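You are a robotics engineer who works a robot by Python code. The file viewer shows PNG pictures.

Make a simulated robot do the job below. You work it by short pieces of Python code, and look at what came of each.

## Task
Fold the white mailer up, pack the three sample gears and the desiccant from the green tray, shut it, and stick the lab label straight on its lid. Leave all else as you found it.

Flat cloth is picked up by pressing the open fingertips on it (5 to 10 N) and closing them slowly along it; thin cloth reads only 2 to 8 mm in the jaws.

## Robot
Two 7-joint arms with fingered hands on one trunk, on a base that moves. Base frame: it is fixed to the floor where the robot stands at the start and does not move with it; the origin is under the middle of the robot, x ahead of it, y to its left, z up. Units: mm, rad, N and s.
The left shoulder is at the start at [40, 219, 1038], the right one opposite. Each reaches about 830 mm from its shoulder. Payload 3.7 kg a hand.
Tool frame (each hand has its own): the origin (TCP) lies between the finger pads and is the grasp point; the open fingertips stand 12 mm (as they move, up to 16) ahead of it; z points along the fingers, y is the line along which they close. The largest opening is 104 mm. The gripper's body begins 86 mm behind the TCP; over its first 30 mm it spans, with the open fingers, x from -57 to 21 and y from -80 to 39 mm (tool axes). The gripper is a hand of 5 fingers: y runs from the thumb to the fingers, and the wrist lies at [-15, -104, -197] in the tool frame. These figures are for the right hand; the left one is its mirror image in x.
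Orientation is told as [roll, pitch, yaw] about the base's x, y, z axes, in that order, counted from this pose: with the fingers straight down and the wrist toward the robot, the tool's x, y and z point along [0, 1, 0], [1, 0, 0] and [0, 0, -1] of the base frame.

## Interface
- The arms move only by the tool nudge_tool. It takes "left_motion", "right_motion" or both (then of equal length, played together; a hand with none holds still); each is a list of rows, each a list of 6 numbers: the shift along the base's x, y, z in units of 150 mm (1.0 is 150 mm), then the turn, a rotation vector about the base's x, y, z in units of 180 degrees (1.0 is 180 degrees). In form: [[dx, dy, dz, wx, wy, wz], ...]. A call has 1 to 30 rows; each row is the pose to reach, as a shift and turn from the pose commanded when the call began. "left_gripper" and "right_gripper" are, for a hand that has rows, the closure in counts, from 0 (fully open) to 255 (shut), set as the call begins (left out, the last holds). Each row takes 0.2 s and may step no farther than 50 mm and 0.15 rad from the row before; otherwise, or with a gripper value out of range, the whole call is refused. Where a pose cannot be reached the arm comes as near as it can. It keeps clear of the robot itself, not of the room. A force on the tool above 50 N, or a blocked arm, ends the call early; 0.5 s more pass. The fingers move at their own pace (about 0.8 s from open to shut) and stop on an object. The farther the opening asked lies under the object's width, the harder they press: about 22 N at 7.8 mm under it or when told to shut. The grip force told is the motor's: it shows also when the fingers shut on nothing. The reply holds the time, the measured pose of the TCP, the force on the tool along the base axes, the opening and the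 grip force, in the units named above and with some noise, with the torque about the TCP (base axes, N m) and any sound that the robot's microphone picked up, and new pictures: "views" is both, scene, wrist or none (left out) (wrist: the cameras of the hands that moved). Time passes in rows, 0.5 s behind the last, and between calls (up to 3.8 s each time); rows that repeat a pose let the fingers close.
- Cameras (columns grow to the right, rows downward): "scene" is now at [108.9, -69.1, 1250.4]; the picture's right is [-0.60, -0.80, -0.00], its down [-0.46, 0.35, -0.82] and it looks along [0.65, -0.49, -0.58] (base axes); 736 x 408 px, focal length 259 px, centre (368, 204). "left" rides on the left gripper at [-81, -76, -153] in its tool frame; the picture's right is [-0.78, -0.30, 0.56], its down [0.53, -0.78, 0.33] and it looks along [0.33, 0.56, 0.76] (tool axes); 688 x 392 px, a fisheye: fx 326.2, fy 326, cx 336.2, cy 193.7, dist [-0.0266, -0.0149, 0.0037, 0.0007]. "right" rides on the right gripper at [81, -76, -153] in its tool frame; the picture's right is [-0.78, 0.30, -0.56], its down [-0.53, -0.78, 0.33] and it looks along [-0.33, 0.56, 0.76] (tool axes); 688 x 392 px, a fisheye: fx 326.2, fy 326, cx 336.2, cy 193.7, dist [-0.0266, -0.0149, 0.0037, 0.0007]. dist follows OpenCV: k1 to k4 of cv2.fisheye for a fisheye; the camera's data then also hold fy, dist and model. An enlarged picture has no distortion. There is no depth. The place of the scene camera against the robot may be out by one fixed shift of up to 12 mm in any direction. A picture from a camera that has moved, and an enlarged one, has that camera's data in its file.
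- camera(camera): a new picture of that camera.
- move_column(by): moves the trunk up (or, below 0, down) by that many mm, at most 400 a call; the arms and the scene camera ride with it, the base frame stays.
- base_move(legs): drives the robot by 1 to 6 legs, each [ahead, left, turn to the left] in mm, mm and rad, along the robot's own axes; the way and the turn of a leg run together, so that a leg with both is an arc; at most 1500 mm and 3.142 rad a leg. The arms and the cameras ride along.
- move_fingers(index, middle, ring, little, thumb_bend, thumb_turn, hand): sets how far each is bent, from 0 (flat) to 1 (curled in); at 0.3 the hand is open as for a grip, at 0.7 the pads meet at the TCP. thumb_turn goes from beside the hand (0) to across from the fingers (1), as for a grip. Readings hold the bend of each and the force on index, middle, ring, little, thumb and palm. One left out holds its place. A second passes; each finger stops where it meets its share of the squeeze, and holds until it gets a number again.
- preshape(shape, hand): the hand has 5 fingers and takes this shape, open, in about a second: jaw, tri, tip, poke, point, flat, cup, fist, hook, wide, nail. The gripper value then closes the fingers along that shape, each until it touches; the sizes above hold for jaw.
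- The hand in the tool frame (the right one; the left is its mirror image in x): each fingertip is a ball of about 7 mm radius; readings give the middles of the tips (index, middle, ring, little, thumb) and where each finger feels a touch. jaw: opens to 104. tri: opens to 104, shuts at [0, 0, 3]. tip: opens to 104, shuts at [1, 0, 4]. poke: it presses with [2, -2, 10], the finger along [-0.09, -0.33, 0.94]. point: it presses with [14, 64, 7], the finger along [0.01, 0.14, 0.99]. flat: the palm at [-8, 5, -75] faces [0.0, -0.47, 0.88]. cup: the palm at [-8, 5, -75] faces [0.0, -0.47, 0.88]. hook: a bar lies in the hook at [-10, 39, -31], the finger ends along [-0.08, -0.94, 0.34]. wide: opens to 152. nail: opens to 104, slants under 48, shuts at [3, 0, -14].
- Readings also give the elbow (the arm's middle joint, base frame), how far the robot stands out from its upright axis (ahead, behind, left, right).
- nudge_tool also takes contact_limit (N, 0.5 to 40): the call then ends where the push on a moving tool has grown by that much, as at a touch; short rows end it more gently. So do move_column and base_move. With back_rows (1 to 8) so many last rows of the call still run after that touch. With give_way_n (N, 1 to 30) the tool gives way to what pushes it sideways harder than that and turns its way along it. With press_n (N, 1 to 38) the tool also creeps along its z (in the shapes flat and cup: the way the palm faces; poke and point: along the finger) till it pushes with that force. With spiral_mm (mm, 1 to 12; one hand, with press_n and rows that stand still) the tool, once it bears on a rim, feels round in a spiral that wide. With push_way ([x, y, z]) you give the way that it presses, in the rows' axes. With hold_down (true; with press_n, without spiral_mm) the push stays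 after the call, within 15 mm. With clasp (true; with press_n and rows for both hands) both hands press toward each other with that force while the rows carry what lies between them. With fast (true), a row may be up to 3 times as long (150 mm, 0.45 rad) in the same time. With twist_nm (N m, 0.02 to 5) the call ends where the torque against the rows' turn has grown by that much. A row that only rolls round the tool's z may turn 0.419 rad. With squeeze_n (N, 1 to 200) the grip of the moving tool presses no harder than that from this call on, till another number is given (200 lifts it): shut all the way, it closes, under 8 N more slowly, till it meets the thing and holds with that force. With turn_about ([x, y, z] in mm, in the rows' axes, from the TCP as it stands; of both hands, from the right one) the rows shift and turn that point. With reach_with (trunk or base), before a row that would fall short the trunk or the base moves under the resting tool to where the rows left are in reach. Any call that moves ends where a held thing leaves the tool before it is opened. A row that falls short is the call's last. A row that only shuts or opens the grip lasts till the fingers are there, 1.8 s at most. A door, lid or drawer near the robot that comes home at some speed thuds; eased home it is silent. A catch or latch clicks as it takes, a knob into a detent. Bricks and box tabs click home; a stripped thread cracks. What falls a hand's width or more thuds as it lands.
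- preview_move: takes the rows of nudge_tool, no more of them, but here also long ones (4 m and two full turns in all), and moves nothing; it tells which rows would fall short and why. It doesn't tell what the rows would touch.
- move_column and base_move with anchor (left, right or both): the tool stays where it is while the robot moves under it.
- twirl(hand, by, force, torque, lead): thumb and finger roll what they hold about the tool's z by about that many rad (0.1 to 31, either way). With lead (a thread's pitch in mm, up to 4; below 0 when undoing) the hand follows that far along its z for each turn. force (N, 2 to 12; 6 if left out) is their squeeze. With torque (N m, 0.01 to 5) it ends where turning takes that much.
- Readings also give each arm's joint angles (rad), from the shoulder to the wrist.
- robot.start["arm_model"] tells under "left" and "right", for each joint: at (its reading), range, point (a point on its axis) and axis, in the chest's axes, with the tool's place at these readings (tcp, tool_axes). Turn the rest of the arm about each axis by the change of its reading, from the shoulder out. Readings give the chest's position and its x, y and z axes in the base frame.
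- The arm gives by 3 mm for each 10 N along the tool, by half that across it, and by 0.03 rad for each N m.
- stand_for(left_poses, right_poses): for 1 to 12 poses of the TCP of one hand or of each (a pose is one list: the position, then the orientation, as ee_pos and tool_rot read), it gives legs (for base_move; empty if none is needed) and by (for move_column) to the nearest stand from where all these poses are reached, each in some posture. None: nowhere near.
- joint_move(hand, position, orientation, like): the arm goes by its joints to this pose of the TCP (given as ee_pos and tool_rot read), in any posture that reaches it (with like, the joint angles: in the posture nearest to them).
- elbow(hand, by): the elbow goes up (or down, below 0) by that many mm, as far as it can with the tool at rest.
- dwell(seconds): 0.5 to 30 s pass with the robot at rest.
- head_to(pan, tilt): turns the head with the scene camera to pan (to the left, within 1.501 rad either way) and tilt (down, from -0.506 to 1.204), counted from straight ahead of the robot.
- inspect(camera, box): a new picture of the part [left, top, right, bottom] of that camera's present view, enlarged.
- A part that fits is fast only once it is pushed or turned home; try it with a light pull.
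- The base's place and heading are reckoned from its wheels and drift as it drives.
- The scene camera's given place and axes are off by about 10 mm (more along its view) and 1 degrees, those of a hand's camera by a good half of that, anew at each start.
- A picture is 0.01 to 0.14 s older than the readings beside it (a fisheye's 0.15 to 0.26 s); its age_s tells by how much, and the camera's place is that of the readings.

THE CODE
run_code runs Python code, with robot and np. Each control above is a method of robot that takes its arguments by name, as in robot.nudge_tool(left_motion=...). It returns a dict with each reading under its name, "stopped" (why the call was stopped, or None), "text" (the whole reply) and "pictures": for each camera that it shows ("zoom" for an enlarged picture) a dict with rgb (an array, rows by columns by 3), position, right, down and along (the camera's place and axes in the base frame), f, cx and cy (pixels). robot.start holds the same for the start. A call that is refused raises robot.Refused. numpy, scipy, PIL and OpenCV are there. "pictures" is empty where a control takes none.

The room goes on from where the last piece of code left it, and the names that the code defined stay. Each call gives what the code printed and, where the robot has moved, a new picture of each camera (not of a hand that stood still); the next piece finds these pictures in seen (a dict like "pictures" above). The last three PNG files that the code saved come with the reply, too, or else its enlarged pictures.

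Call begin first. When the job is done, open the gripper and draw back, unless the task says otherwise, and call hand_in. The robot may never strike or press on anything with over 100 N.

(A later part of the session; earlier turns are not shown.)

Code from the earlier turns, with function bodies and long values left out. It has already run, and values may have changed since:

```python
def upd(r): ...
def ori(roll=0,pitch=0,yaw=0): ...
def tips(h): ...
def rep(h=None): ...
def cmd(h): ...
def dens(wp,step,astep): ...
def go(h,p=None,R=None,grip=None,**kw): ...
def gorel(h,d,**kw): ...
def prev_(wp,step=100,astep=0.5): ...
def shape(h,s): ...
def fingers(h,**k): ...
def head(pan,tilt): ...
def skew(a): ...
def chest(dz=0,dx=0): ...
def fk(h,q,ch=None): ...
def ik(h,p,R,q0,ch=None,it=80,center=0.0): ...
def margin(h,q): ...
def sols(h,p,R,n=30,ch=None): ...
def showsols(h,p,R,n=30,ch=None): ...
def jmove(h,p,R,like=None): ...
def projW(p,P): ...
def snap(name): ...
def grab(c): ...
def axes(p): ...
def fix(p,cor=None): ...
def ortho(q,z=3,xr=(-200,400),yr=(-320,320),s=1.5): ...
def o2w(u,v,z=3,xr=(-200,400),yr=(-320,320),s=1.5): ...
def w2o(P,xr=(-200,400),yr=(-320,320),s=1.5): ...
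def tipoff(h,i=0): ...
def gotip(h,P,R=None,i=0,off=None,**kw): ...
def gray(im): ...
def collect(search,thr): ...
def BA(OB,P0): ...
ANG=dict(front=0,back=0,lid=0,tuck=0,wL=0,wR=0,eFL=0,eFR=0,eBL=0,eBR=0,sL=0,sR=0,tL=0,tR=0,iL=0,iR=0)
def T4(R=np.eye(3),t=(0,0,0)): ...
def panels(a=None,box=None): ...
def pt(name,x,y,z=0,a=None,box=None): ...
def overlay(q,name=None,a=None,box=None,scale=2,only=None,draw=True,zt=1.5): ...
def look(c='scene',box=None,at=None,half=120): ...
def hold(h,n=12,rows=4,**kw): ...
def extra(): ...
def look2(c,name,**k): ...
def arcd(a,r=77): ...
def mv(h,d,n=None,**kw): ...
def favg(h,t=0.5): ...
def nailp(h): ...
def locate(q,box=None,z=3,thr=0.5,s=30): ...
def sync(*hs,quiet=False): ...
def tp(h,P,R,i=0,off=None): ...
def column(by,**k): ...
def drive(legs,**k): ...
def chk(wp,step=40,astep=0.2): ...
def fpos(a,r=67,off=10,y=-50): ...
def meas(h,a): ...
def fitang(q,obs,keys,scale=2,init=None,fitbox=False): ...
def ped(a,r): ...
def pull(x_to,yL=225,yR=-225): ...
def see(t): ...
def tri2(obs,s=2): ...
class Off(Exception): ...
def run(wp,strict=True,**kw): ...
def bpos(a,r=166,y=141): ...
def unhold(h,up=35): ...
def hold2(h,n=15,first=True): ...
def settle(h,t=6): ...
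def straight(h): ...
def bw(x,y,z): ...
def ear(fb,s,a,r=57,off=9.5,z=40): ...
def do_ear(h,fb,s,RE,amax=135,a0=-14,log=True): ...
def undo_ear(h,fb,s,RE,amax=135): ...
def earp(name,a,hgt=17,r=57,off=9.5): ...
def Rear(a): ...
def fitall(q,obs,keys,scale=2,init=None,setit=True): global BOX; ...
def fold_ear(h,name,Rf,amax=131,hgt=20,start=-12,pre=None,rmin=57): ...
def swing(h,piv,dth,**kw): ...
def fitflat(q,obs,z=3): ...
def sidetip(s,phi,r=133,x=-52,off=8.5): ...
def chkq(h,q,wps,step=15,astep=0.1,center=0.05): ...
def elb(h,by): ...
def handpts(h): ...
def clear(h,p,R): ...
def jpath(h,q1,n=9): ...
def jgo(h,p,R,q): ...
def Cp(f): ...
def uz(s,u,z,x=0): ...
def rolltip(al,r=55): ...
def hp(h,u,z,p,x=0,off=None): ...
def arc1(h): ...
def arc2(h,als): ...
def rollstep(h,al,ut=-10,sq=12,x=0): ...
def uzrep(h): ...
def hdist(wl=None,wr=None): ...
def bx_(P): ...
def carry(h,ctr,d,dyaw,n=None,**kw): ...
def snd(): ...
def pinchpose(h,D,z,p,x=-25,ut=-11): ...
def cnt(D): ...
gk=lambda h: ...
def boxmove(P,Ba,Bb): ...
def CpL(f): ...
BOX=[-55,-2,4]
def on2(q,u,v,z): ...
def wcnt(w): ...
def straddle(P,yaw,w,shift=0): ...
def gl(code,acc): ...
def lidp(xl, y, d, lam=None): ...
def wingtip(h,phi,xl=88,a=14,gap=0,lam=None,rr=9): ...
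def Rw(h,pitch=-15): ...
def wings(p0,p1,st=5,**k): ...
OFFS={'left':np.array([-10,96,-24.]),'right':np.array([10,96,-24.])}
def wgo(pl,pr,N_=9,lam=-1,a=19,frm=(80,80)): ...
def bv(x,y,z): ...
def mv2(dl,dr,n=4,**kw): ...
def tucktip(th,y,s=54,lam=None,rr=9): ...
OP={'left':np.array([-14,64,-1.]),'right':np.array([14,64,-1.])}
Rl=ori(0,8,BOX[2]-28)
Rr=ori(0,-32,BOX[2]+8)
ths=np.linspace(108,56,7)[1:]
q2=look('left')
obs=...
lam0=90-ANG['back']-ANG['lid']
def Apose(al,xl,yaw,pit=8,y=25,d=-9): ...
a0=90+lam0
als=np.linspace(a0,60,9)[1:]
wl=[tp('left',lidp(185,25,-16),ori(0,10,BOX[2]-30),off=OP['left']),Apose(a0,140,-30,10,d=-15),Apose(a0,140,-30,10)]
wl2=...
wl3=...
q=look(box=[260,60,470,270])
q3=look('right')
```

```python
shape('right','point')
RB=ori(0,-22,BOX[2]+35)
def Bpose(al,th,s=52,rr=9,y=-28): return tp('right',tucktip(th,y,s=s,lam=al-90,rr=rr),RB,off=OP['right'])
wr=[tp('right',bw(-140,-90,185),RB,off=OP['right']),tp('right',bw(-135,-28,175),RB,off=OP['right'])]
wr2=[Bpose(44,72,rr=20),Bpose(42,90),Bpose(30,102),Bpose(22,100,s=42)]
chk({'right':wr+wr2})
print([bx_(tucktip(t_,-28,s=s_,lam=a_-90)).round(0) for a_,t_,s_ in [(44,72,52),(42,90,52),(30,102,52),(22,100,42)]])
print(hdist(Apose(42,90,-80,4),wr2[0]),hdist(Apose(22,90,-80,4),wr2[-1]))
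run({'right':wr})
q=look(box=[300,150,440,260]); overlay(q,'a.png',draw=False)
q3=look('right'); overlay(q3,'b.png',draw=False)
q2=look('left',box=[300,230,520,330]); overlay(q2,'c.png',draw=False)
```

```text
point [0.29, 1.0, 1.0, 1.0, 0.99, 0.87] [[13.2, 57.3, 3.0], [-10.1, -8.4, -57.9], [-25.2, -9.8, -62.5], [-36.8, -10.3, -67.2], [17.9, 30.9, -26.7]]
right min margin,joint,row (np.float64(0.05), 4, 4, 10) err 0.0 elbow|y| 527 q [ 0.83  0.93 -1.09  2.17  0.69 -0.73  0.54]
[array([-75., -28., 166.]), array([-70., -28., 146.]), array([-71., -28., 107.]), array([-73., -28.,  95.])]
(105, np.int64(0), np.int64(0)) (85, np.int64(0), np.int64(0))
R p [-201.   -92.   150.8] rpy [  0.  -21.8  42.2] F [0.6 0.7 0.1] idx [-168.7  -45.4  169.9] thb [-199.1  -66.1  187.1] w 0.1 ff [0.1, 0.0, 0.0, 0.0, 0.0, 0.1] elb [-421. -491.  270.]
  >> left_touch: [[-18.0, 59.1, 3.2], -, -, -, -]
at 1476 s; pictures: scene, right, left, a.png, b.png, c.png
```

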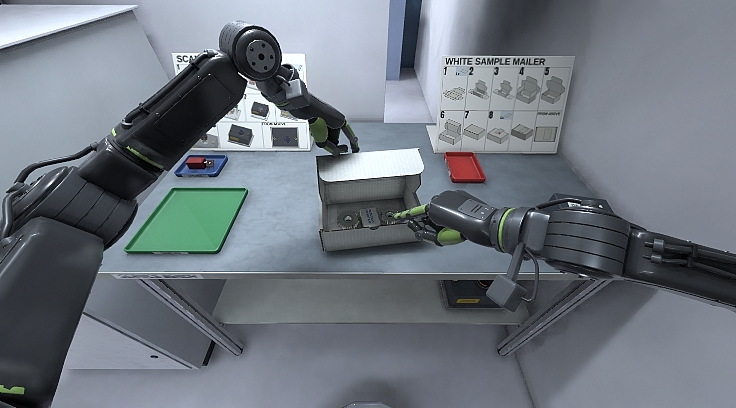

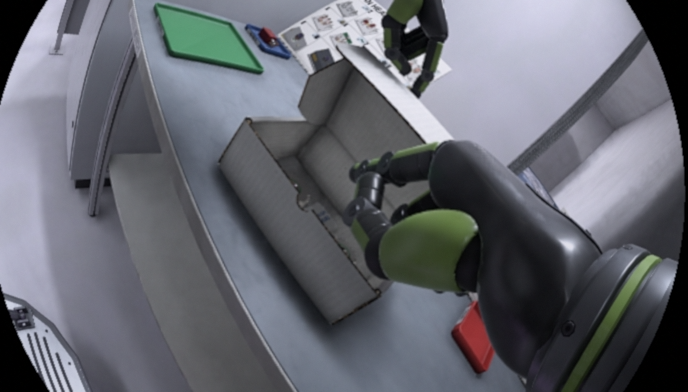

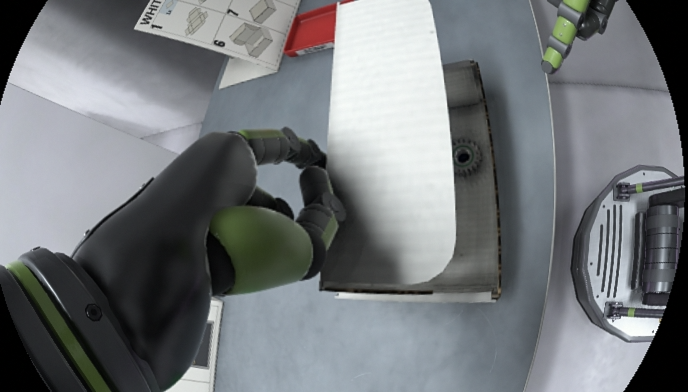

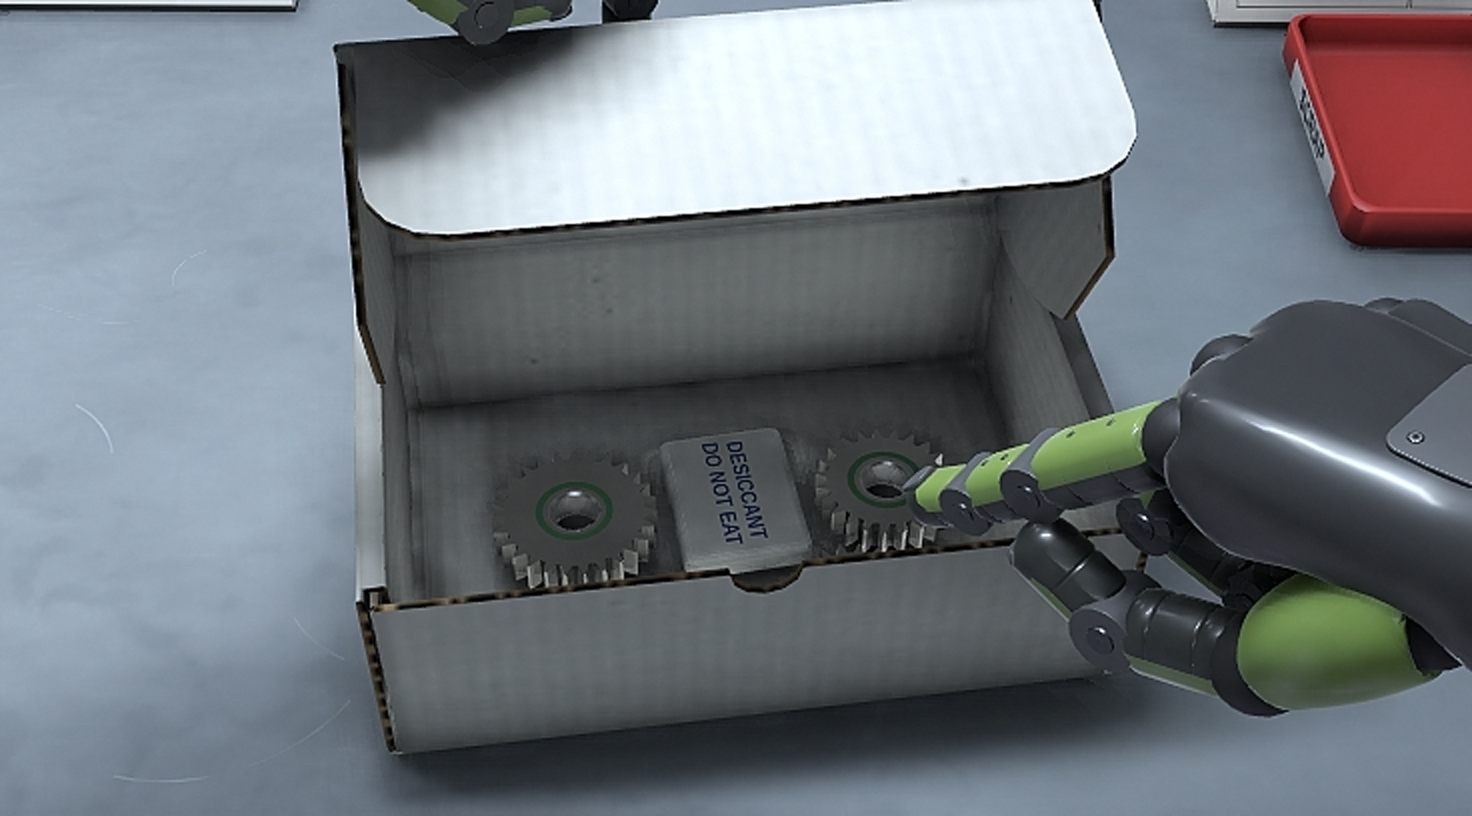

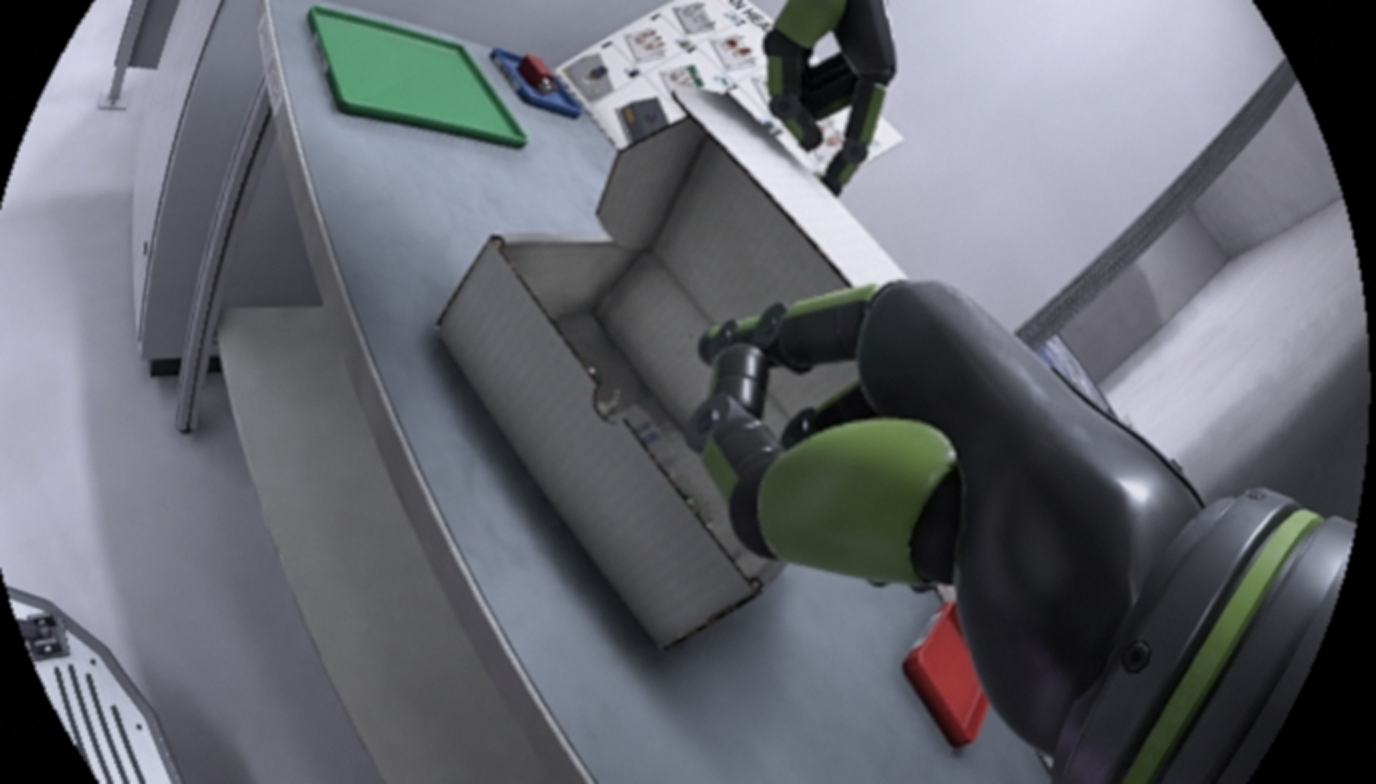

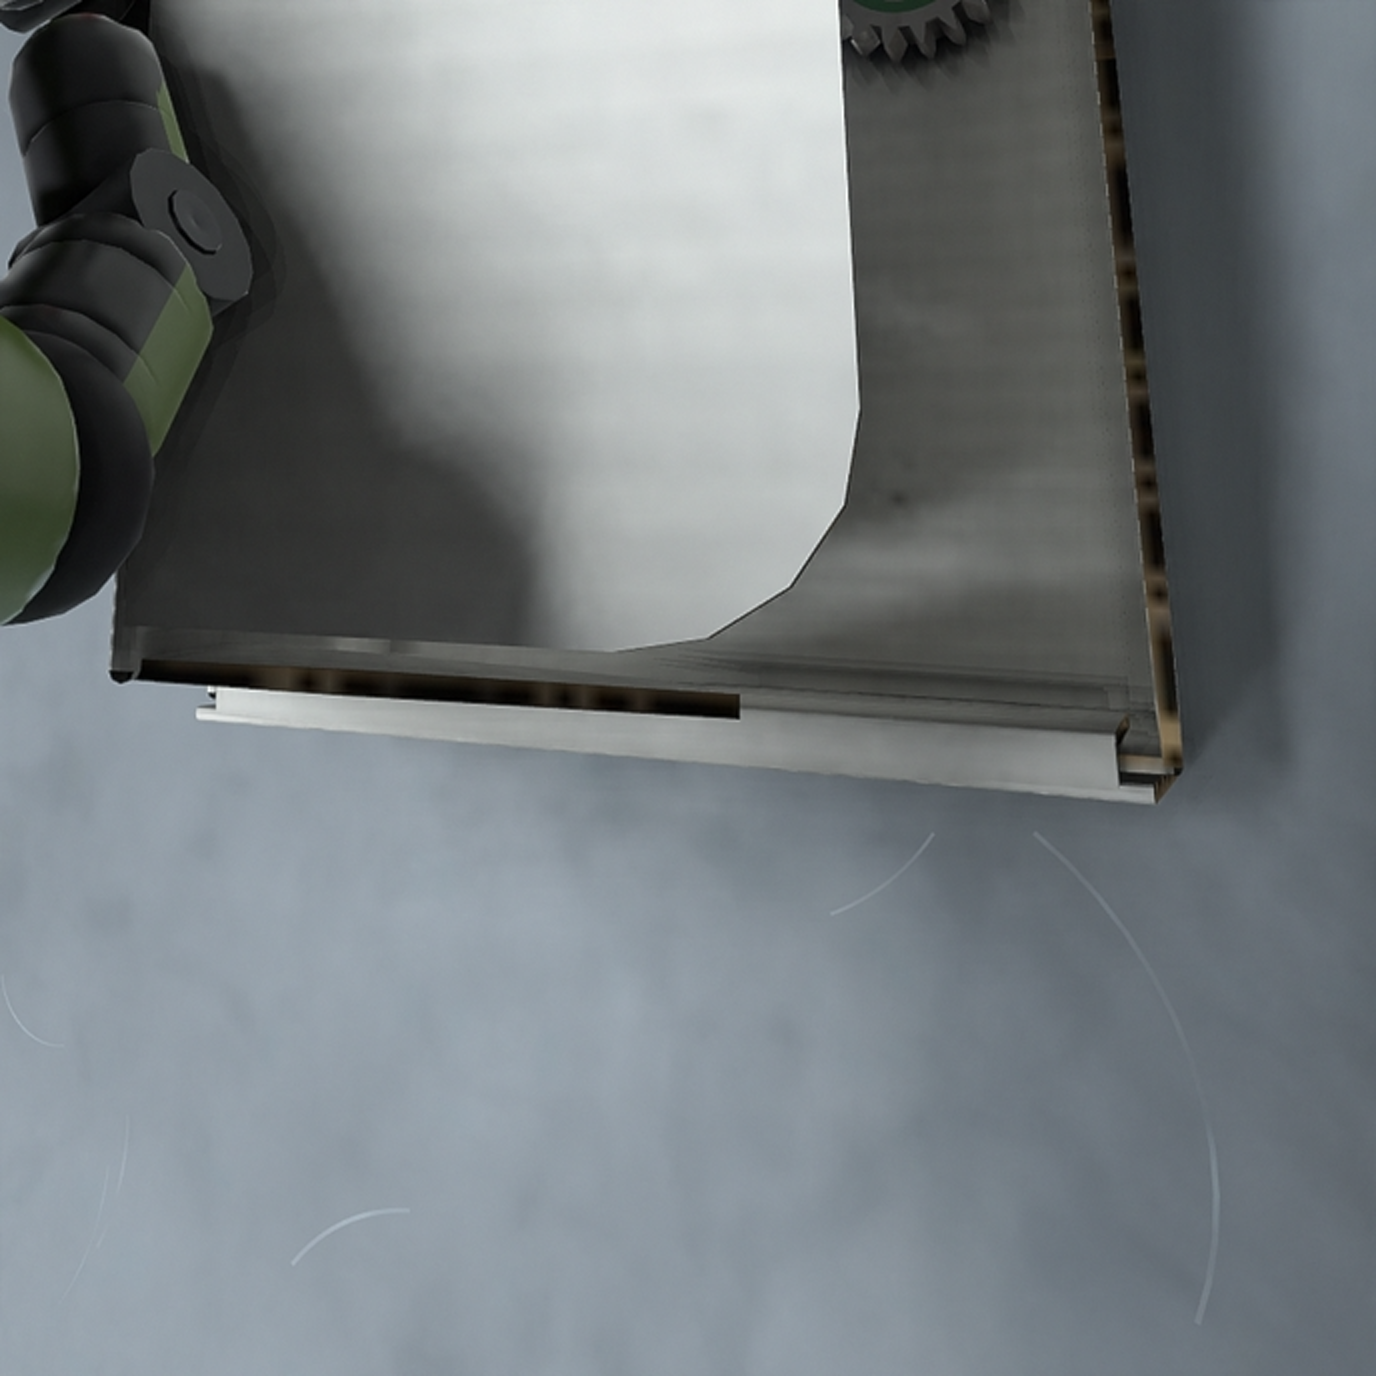

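```python
wl3=[Apose(a_,np.interp(a_,[41,60],[92,134]),np.interp(a_,[50,60],[-80,-62]),4) for a_ in np.linspace(60,41,9)[1:]]
run({'left':wl3},step=8); snd()
print(favg('left'),tipoff('right'))
q=look(box=[300,150,440,260]); overlay(q,'a.png',a={**ANG,'lid':180-ANG['back']-42},only=['lid','tuck','sL','sR'])
q3=look('right'); overlay(q3,'b.png',a={**ANG,'lid':180-ANG['back']-42},only=['lid','tuck','wL','front'])
```

```text
L p [-27.5  94.  150.2] rpy [ -0.3   3.5 -72.6] F [ 1.1 -1.2  2.8] idx [-22.   30.6 146.5] thb [-33.6  58.5 174.8] w 96.1 ff [2.9, 0.1, 0.0, 0.1, 0.0, 0.0] elb [-268.  351.  263.]
  >> left_touch: [[-18.7, 69.0, 4.9], -, -, -, -]
[ 1.28  -0.248  2.6  ] [12.8 58.4  2.8]
at 1479 s; pictures: scene, left, a.png, b.png
```

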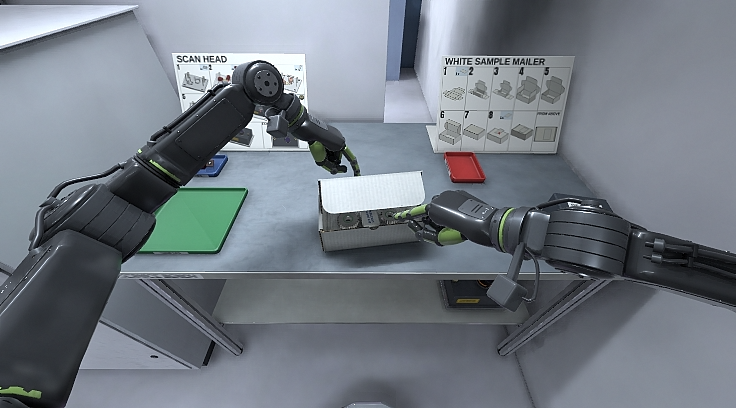

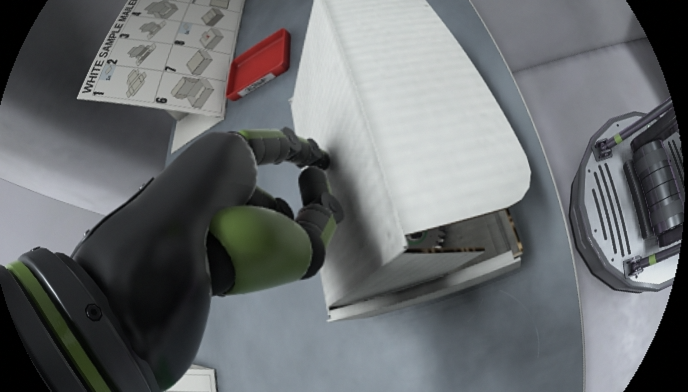

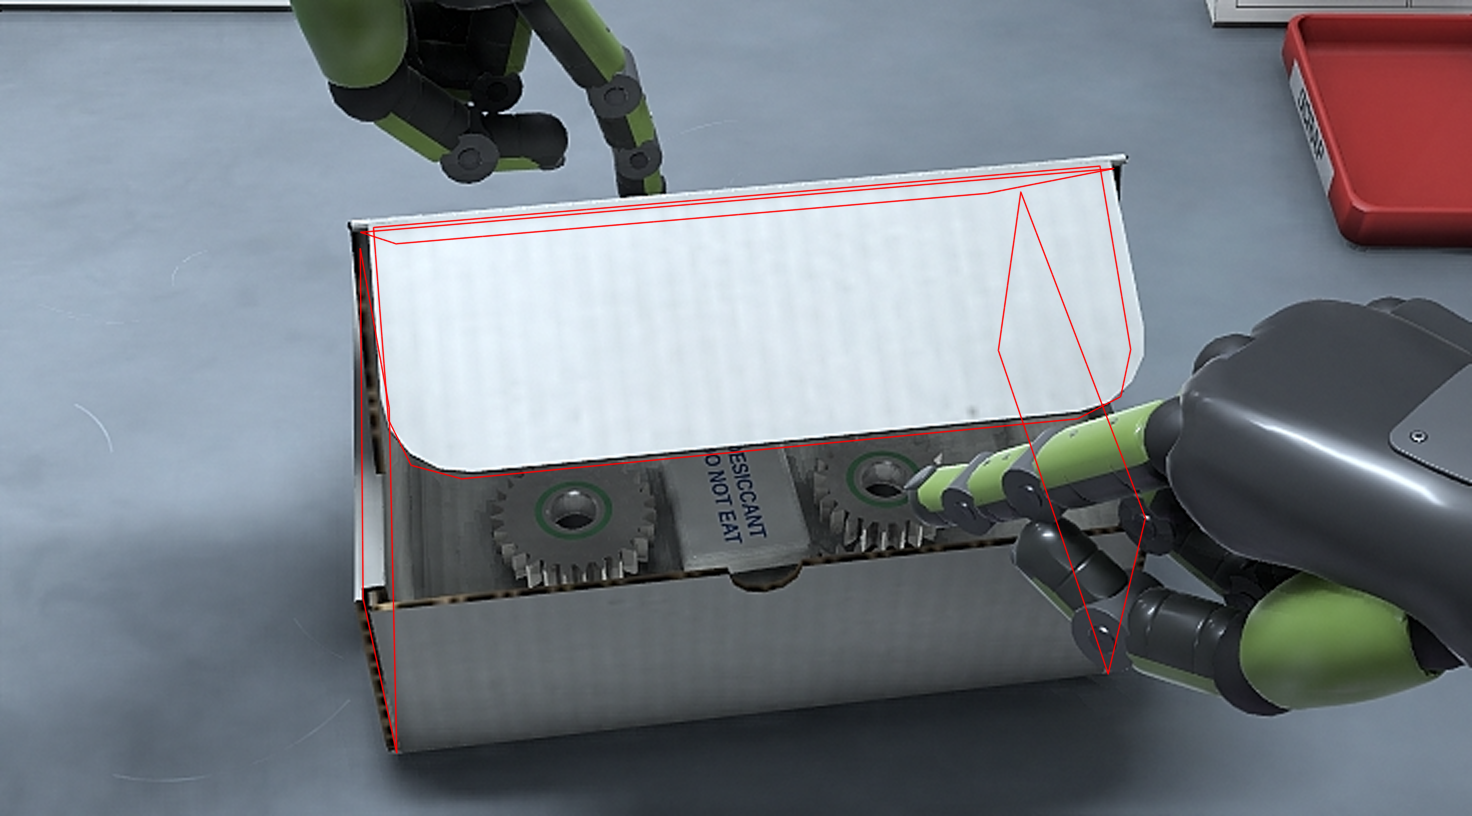

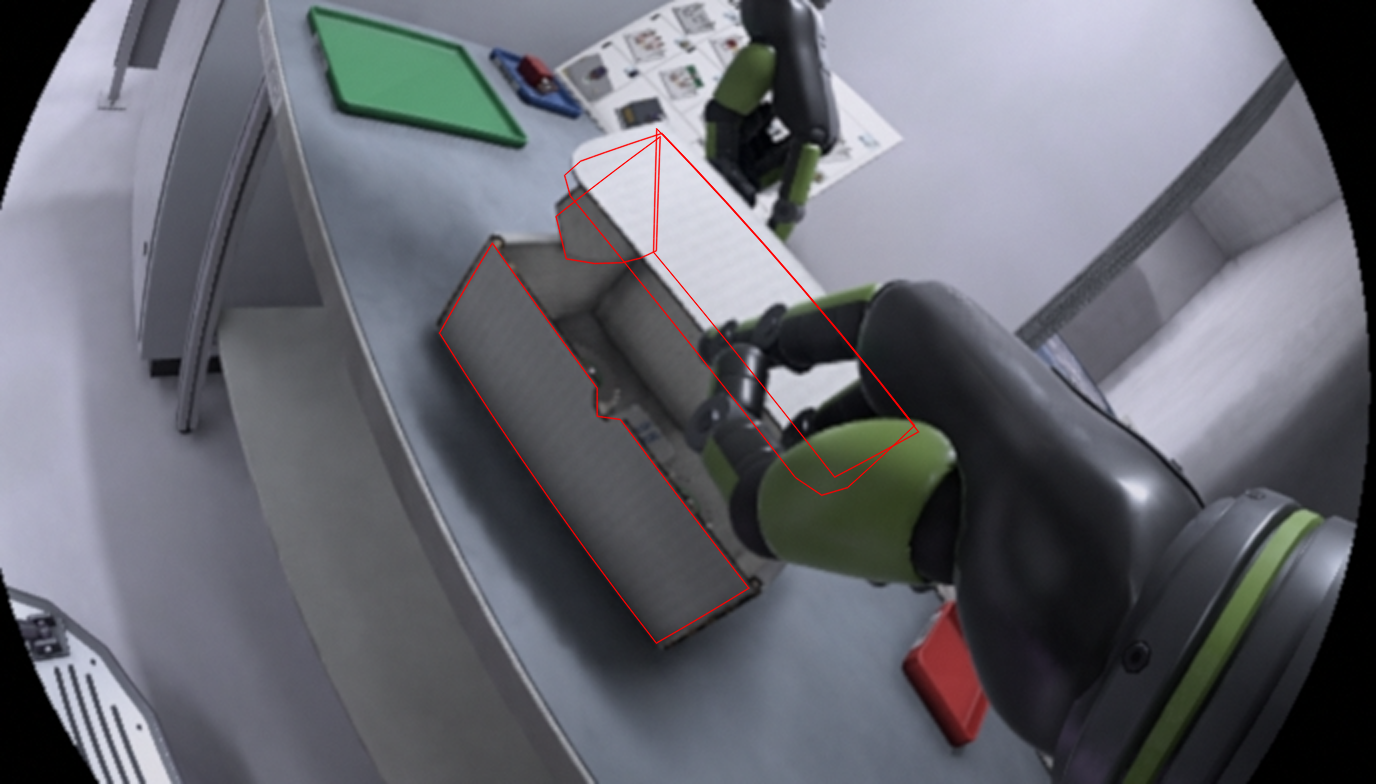

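```python
OP['right']=np.array([13,60,1.5])
run({'right':[Bpose(43,72,rr=30),Bpose(43,72,rr=11)]},step=12,quiet=True)
al=np.linspace(43,29,11)[1:]
th=np.interp(al,[29,31,36,40,43],[104,104,98,88,74])
run({'left':[Apose(a_-1.5,92,-80,4) for a_ in al],'right':[Bpose(a_,t_,rr=7.5) for a_,t_ in zip(al,th)]},step=8); snd()
q=look(box=[300,150,440,260]); overlay(q,'a.png',a={**ANG,'lid':180-ANG['back']-29,'tuck':104},only=['lid','tuck','sL','sR'])
q2=look('left'); overlay(q2,'b.png',draw=False)
q3=look('right'); overlay(q3,'c.png',draw=False)
```

```text
L p [-41.2  93.8 132.3] rpy [ -0.2   4.1 -72.6] F [-0.3  0.1  0.5] idx [-35.8  28.9 128.1] thb [-47.3  58.  156.5] w 96.3 ff [0.2, 0.1, 0.0, 0.0, 0.0, 0.0] elb [-275.  358.  253.]
R p [-134.4  -80.6   82.5] rpy [  0.1 -22.2  42.9] F [-2.8  0.6  1.2] idx [-101.5  -32.2  105.6] thb [-133.   -54.9  118.9] w 96.0 ff [3.7, 0.1, 0.0, 0.0, 0.0, 0.0] elb [-392. -466.  229.]
  >> right_touch: [[9.7, 67.3, 6.1], -, -, -, -]
at 1484 s; pictures: scene, right, left, a.png, b.png, c.png
```

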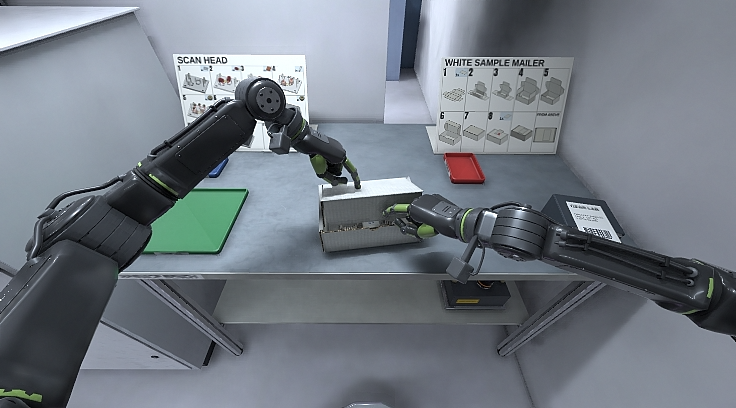

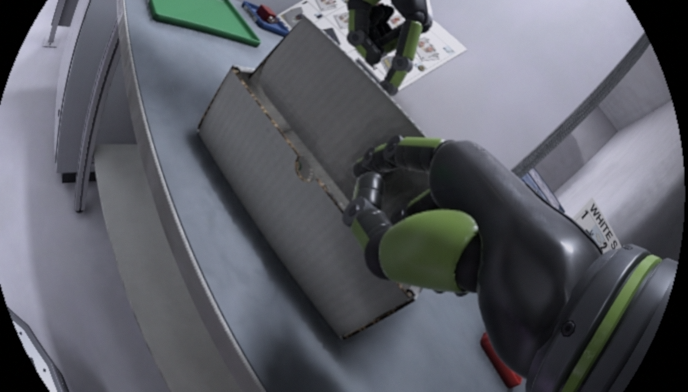

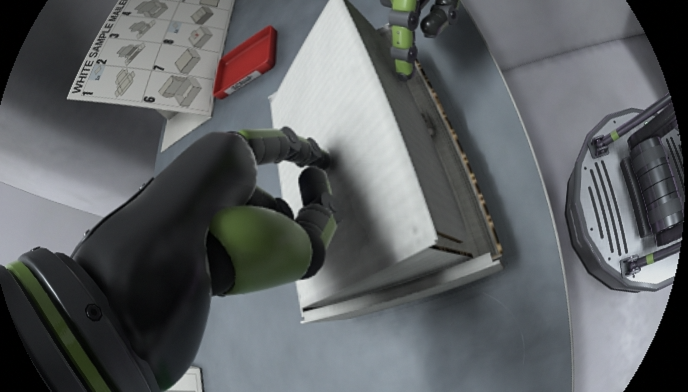

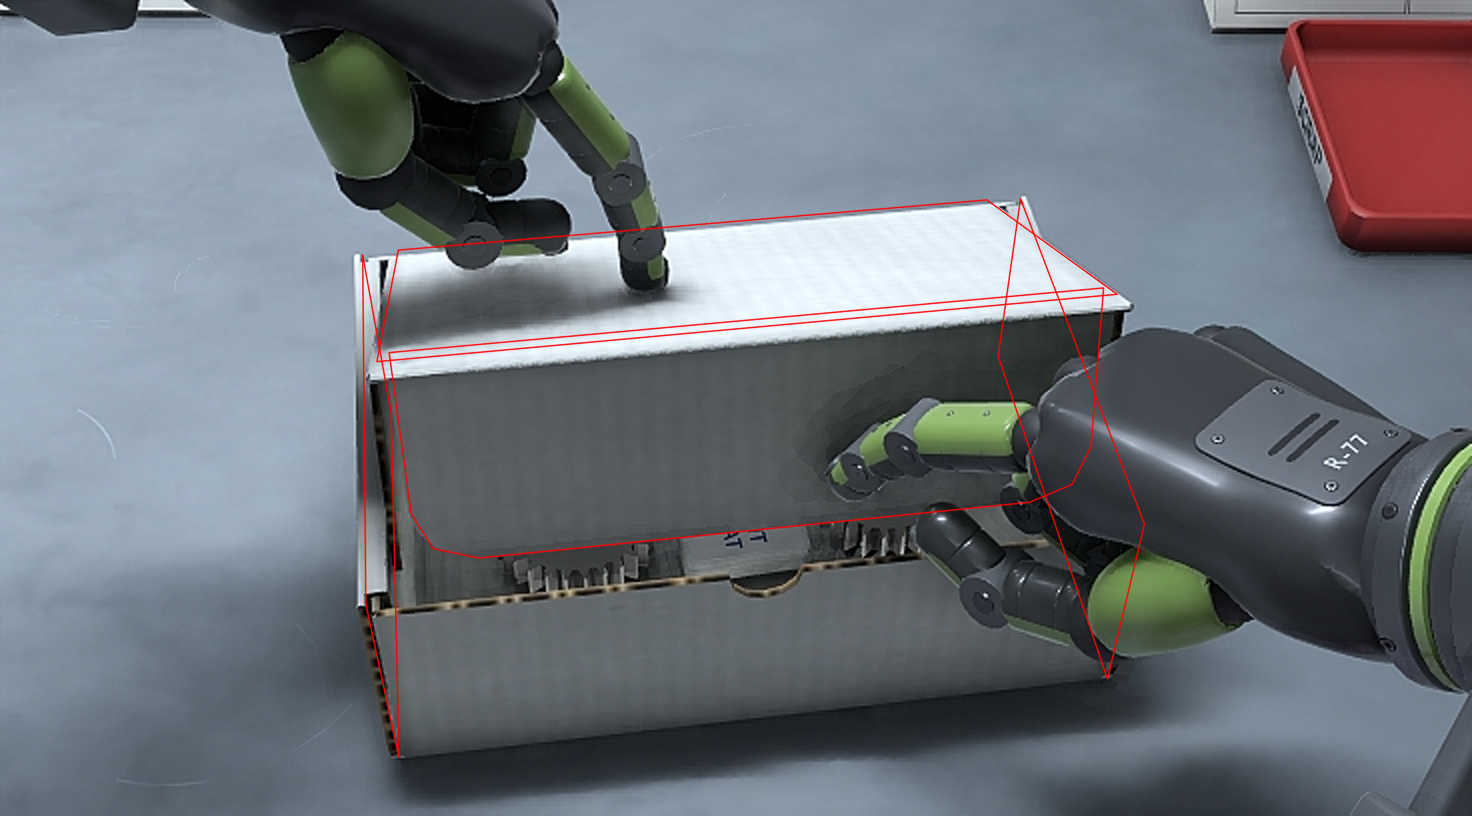

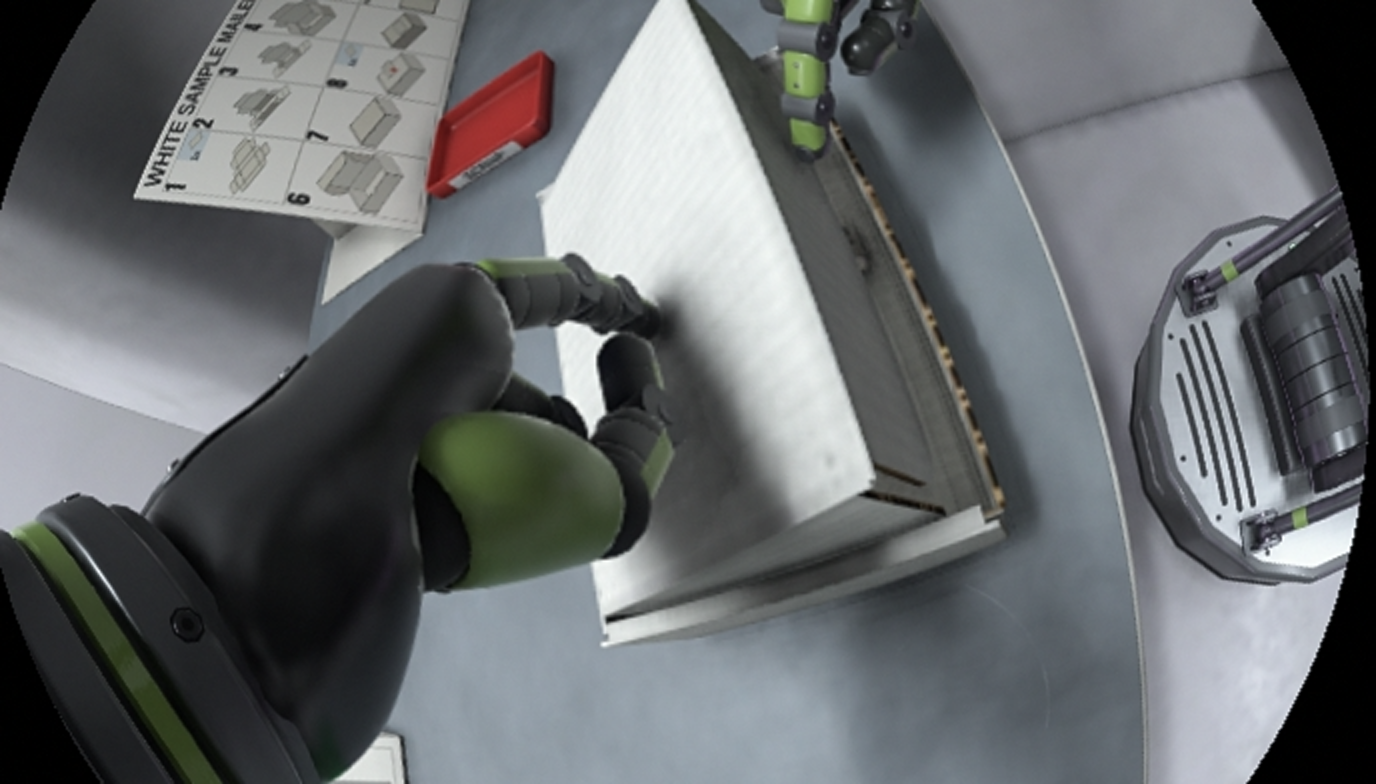

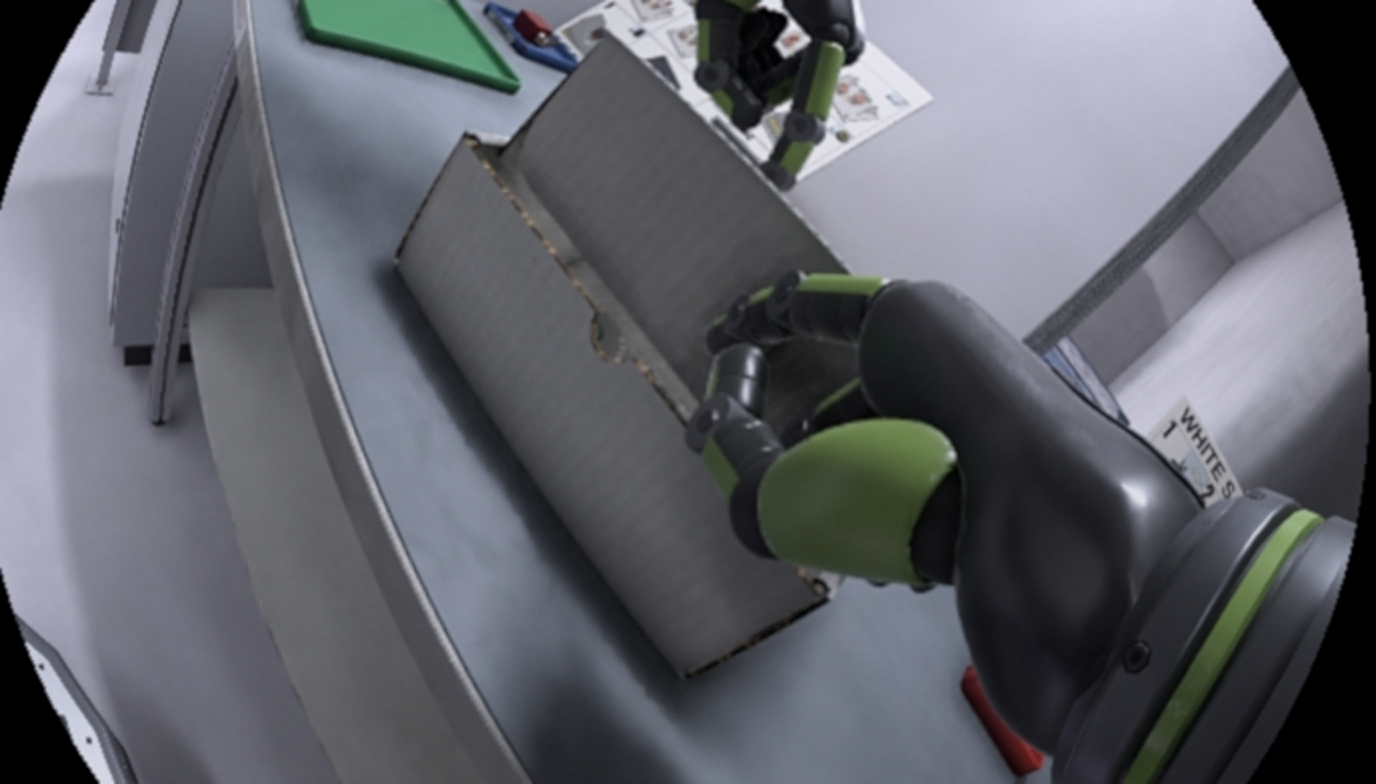

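```python
pr,Rr_=cmd('right')
al=[25,22,19,17,17,17]
db=[0,-1,-3,-7,-18,-40]
run({'left':[Apose(a_-1.5,np.interp(a_,[17,27],[100,92]),-80,4) for a_ in al],'right':[(pr+bv(d_,0,1),Rr_) for d_ in db]},step=25); snd()
q=look(box=[300,150,440,260]); overlay(q,'a.png',draw=False)
q2=look('left'); overlay(q2,'b.png',draw=False)
```

```text
L p [-57.2  90.7 119.2] rpy [  0.1   3.6 -72.2] F [ 1.2 -0.2  1.9] idx [-52.   26.3 115.6] thb [-63.2  55.1 143.6] w 0.0 ff [2.9, 0.0, 0.0, 0.1, 0.0, 0.0] elb [-283.  371.  243.]
R p [-174.6  -88.1   84. ] rpy [  0.  -21.9  42.4] F [-0.1  0.6 -0.1] idx [-141.4  -38.7  108.3] thb [-172.8  -62.3  120.3] w 96.0 ff [0.0, 0.0, 0.1, 0.0, 0.0, 0.0] elb [-415. -478.  228.]
  >> left_touch: [[-18.7, 68.5, 5.0], -, -, -, -]
at 1486 s; pictures: scene, right, left, a.png, b.png
```

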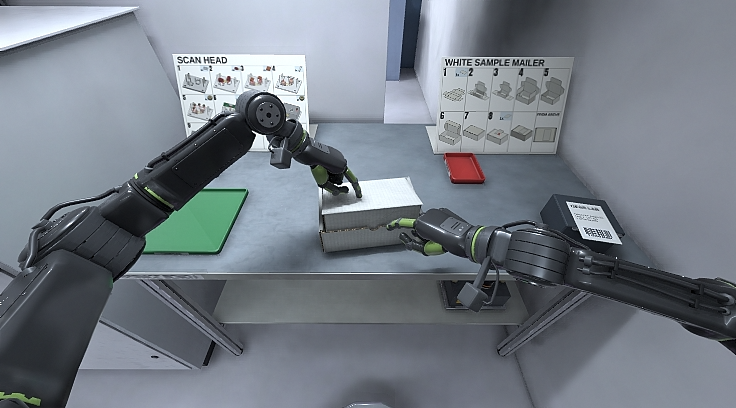

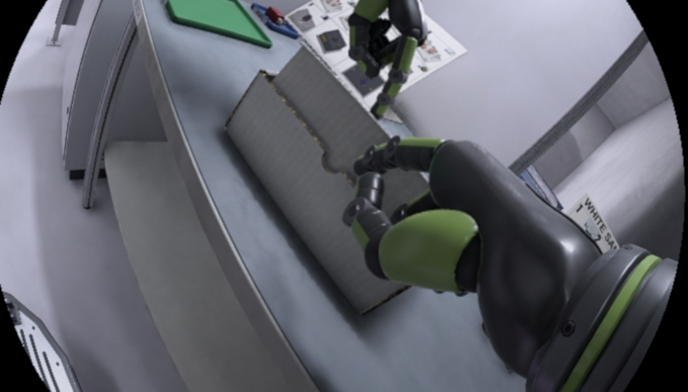

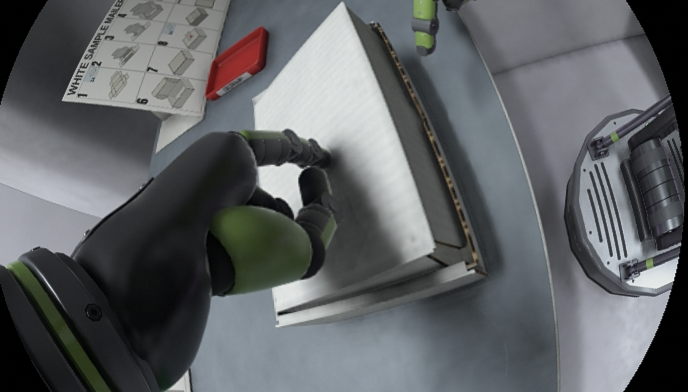

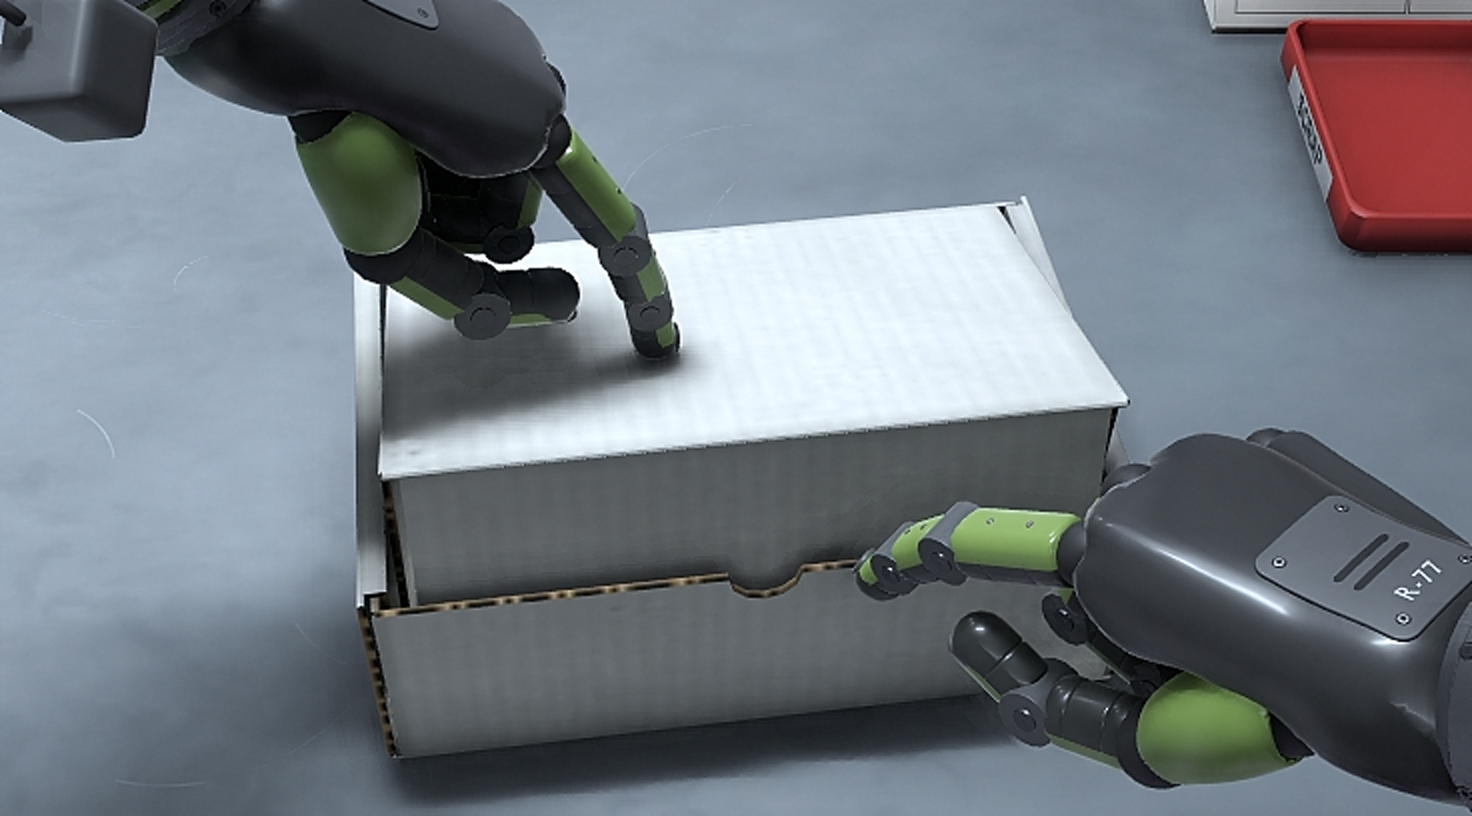

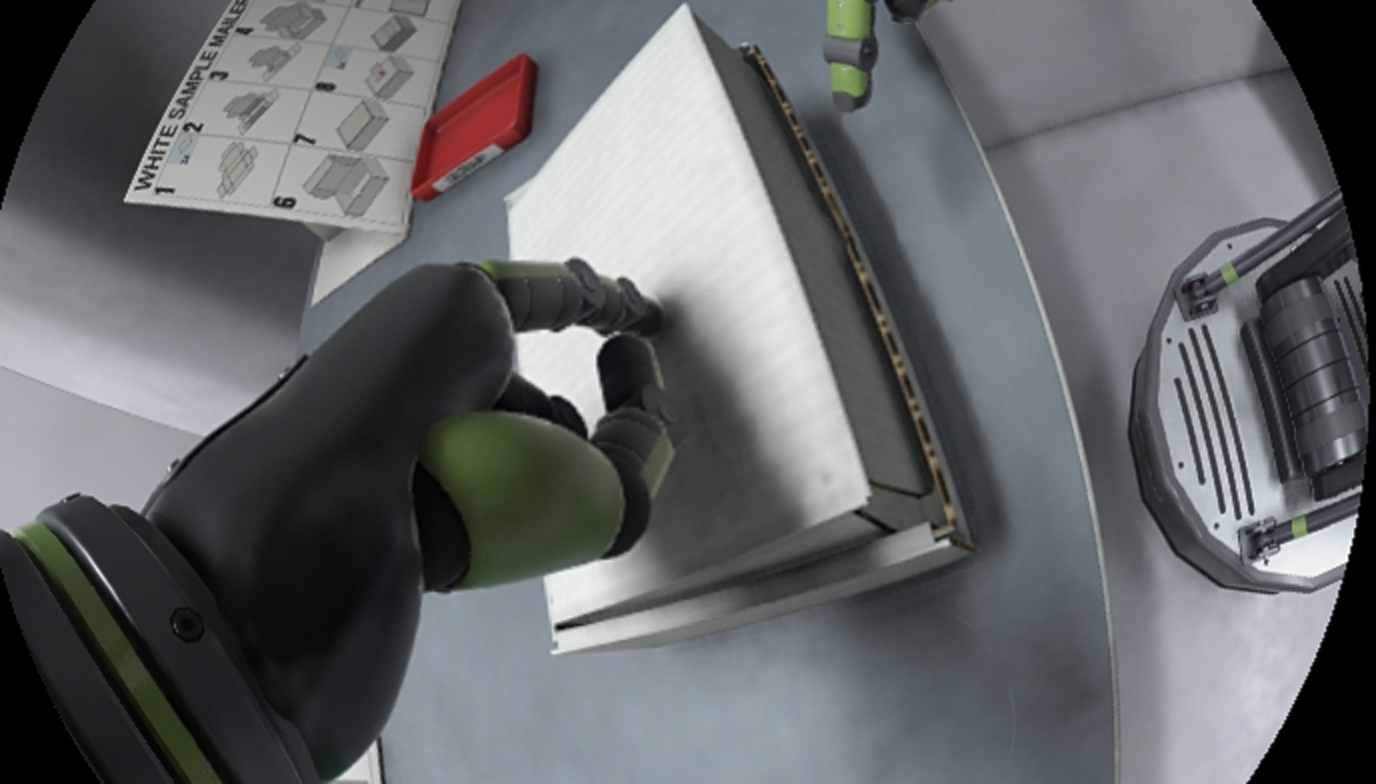

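```python
run({'left':[Apose(a_,np.interp(a_,[3,15],[112,100]),-80,4) for a_ in (13,10,7,4)]},step=10); snd()
run({'left':[Apose(-4,113,-80,4)]},step=1.5,contact_limit=4); snd()
print(bx_(tips('left')[0]),favg('left'))
q=look(box=[300,150,440,260]); overlay(q,'a.png',draw=False)
q2=look('left'); overlay(q2,'b.png',draw=False)
q3=look('right'); overlay(q3,'c.png',draw=False)
```

```text
L p [-72.7  88.2  98.7] rpy [  0.1   3.8 -72.5] F [0.8 0.7 1.8] idx [-67.6  25.5  95. ] thb [-78.9  52.5 123. ] w 96.0 ff [1.8, 0.0, 0.0, 0.0, 0.0, 0.0] elb [-289.  380.  230.]
  >> left_touch: [[-17.6, 65.4, 5.2], -, -, -, -]
L p [-75.2  87.5  86.8] rpy [  0.    3.3 -72.5] F [-0.6 -0.8  0. ] idx [-70.4  24.2  84.3] thb [-81.4  52.  111.4] w 96.0 ff [1.0, 0.0, 0.0, 0.0, 0.0, 0.1] elb [-297.  380.  220.]
STOPPED stopped in row 11 (left hand): the force on the tool changed by as much as was asked; the commanded pose now lies on the row's line, as far along as the tool got
  >> left_touch: [[-13.8, 64.2, 5.0], -, -, -, -]
[-29.391  24.033  84.316] [-0.256 -0.474  1.4  ]
at 1490 s; pictures: scene, left, a.png, b.png, c.png
```

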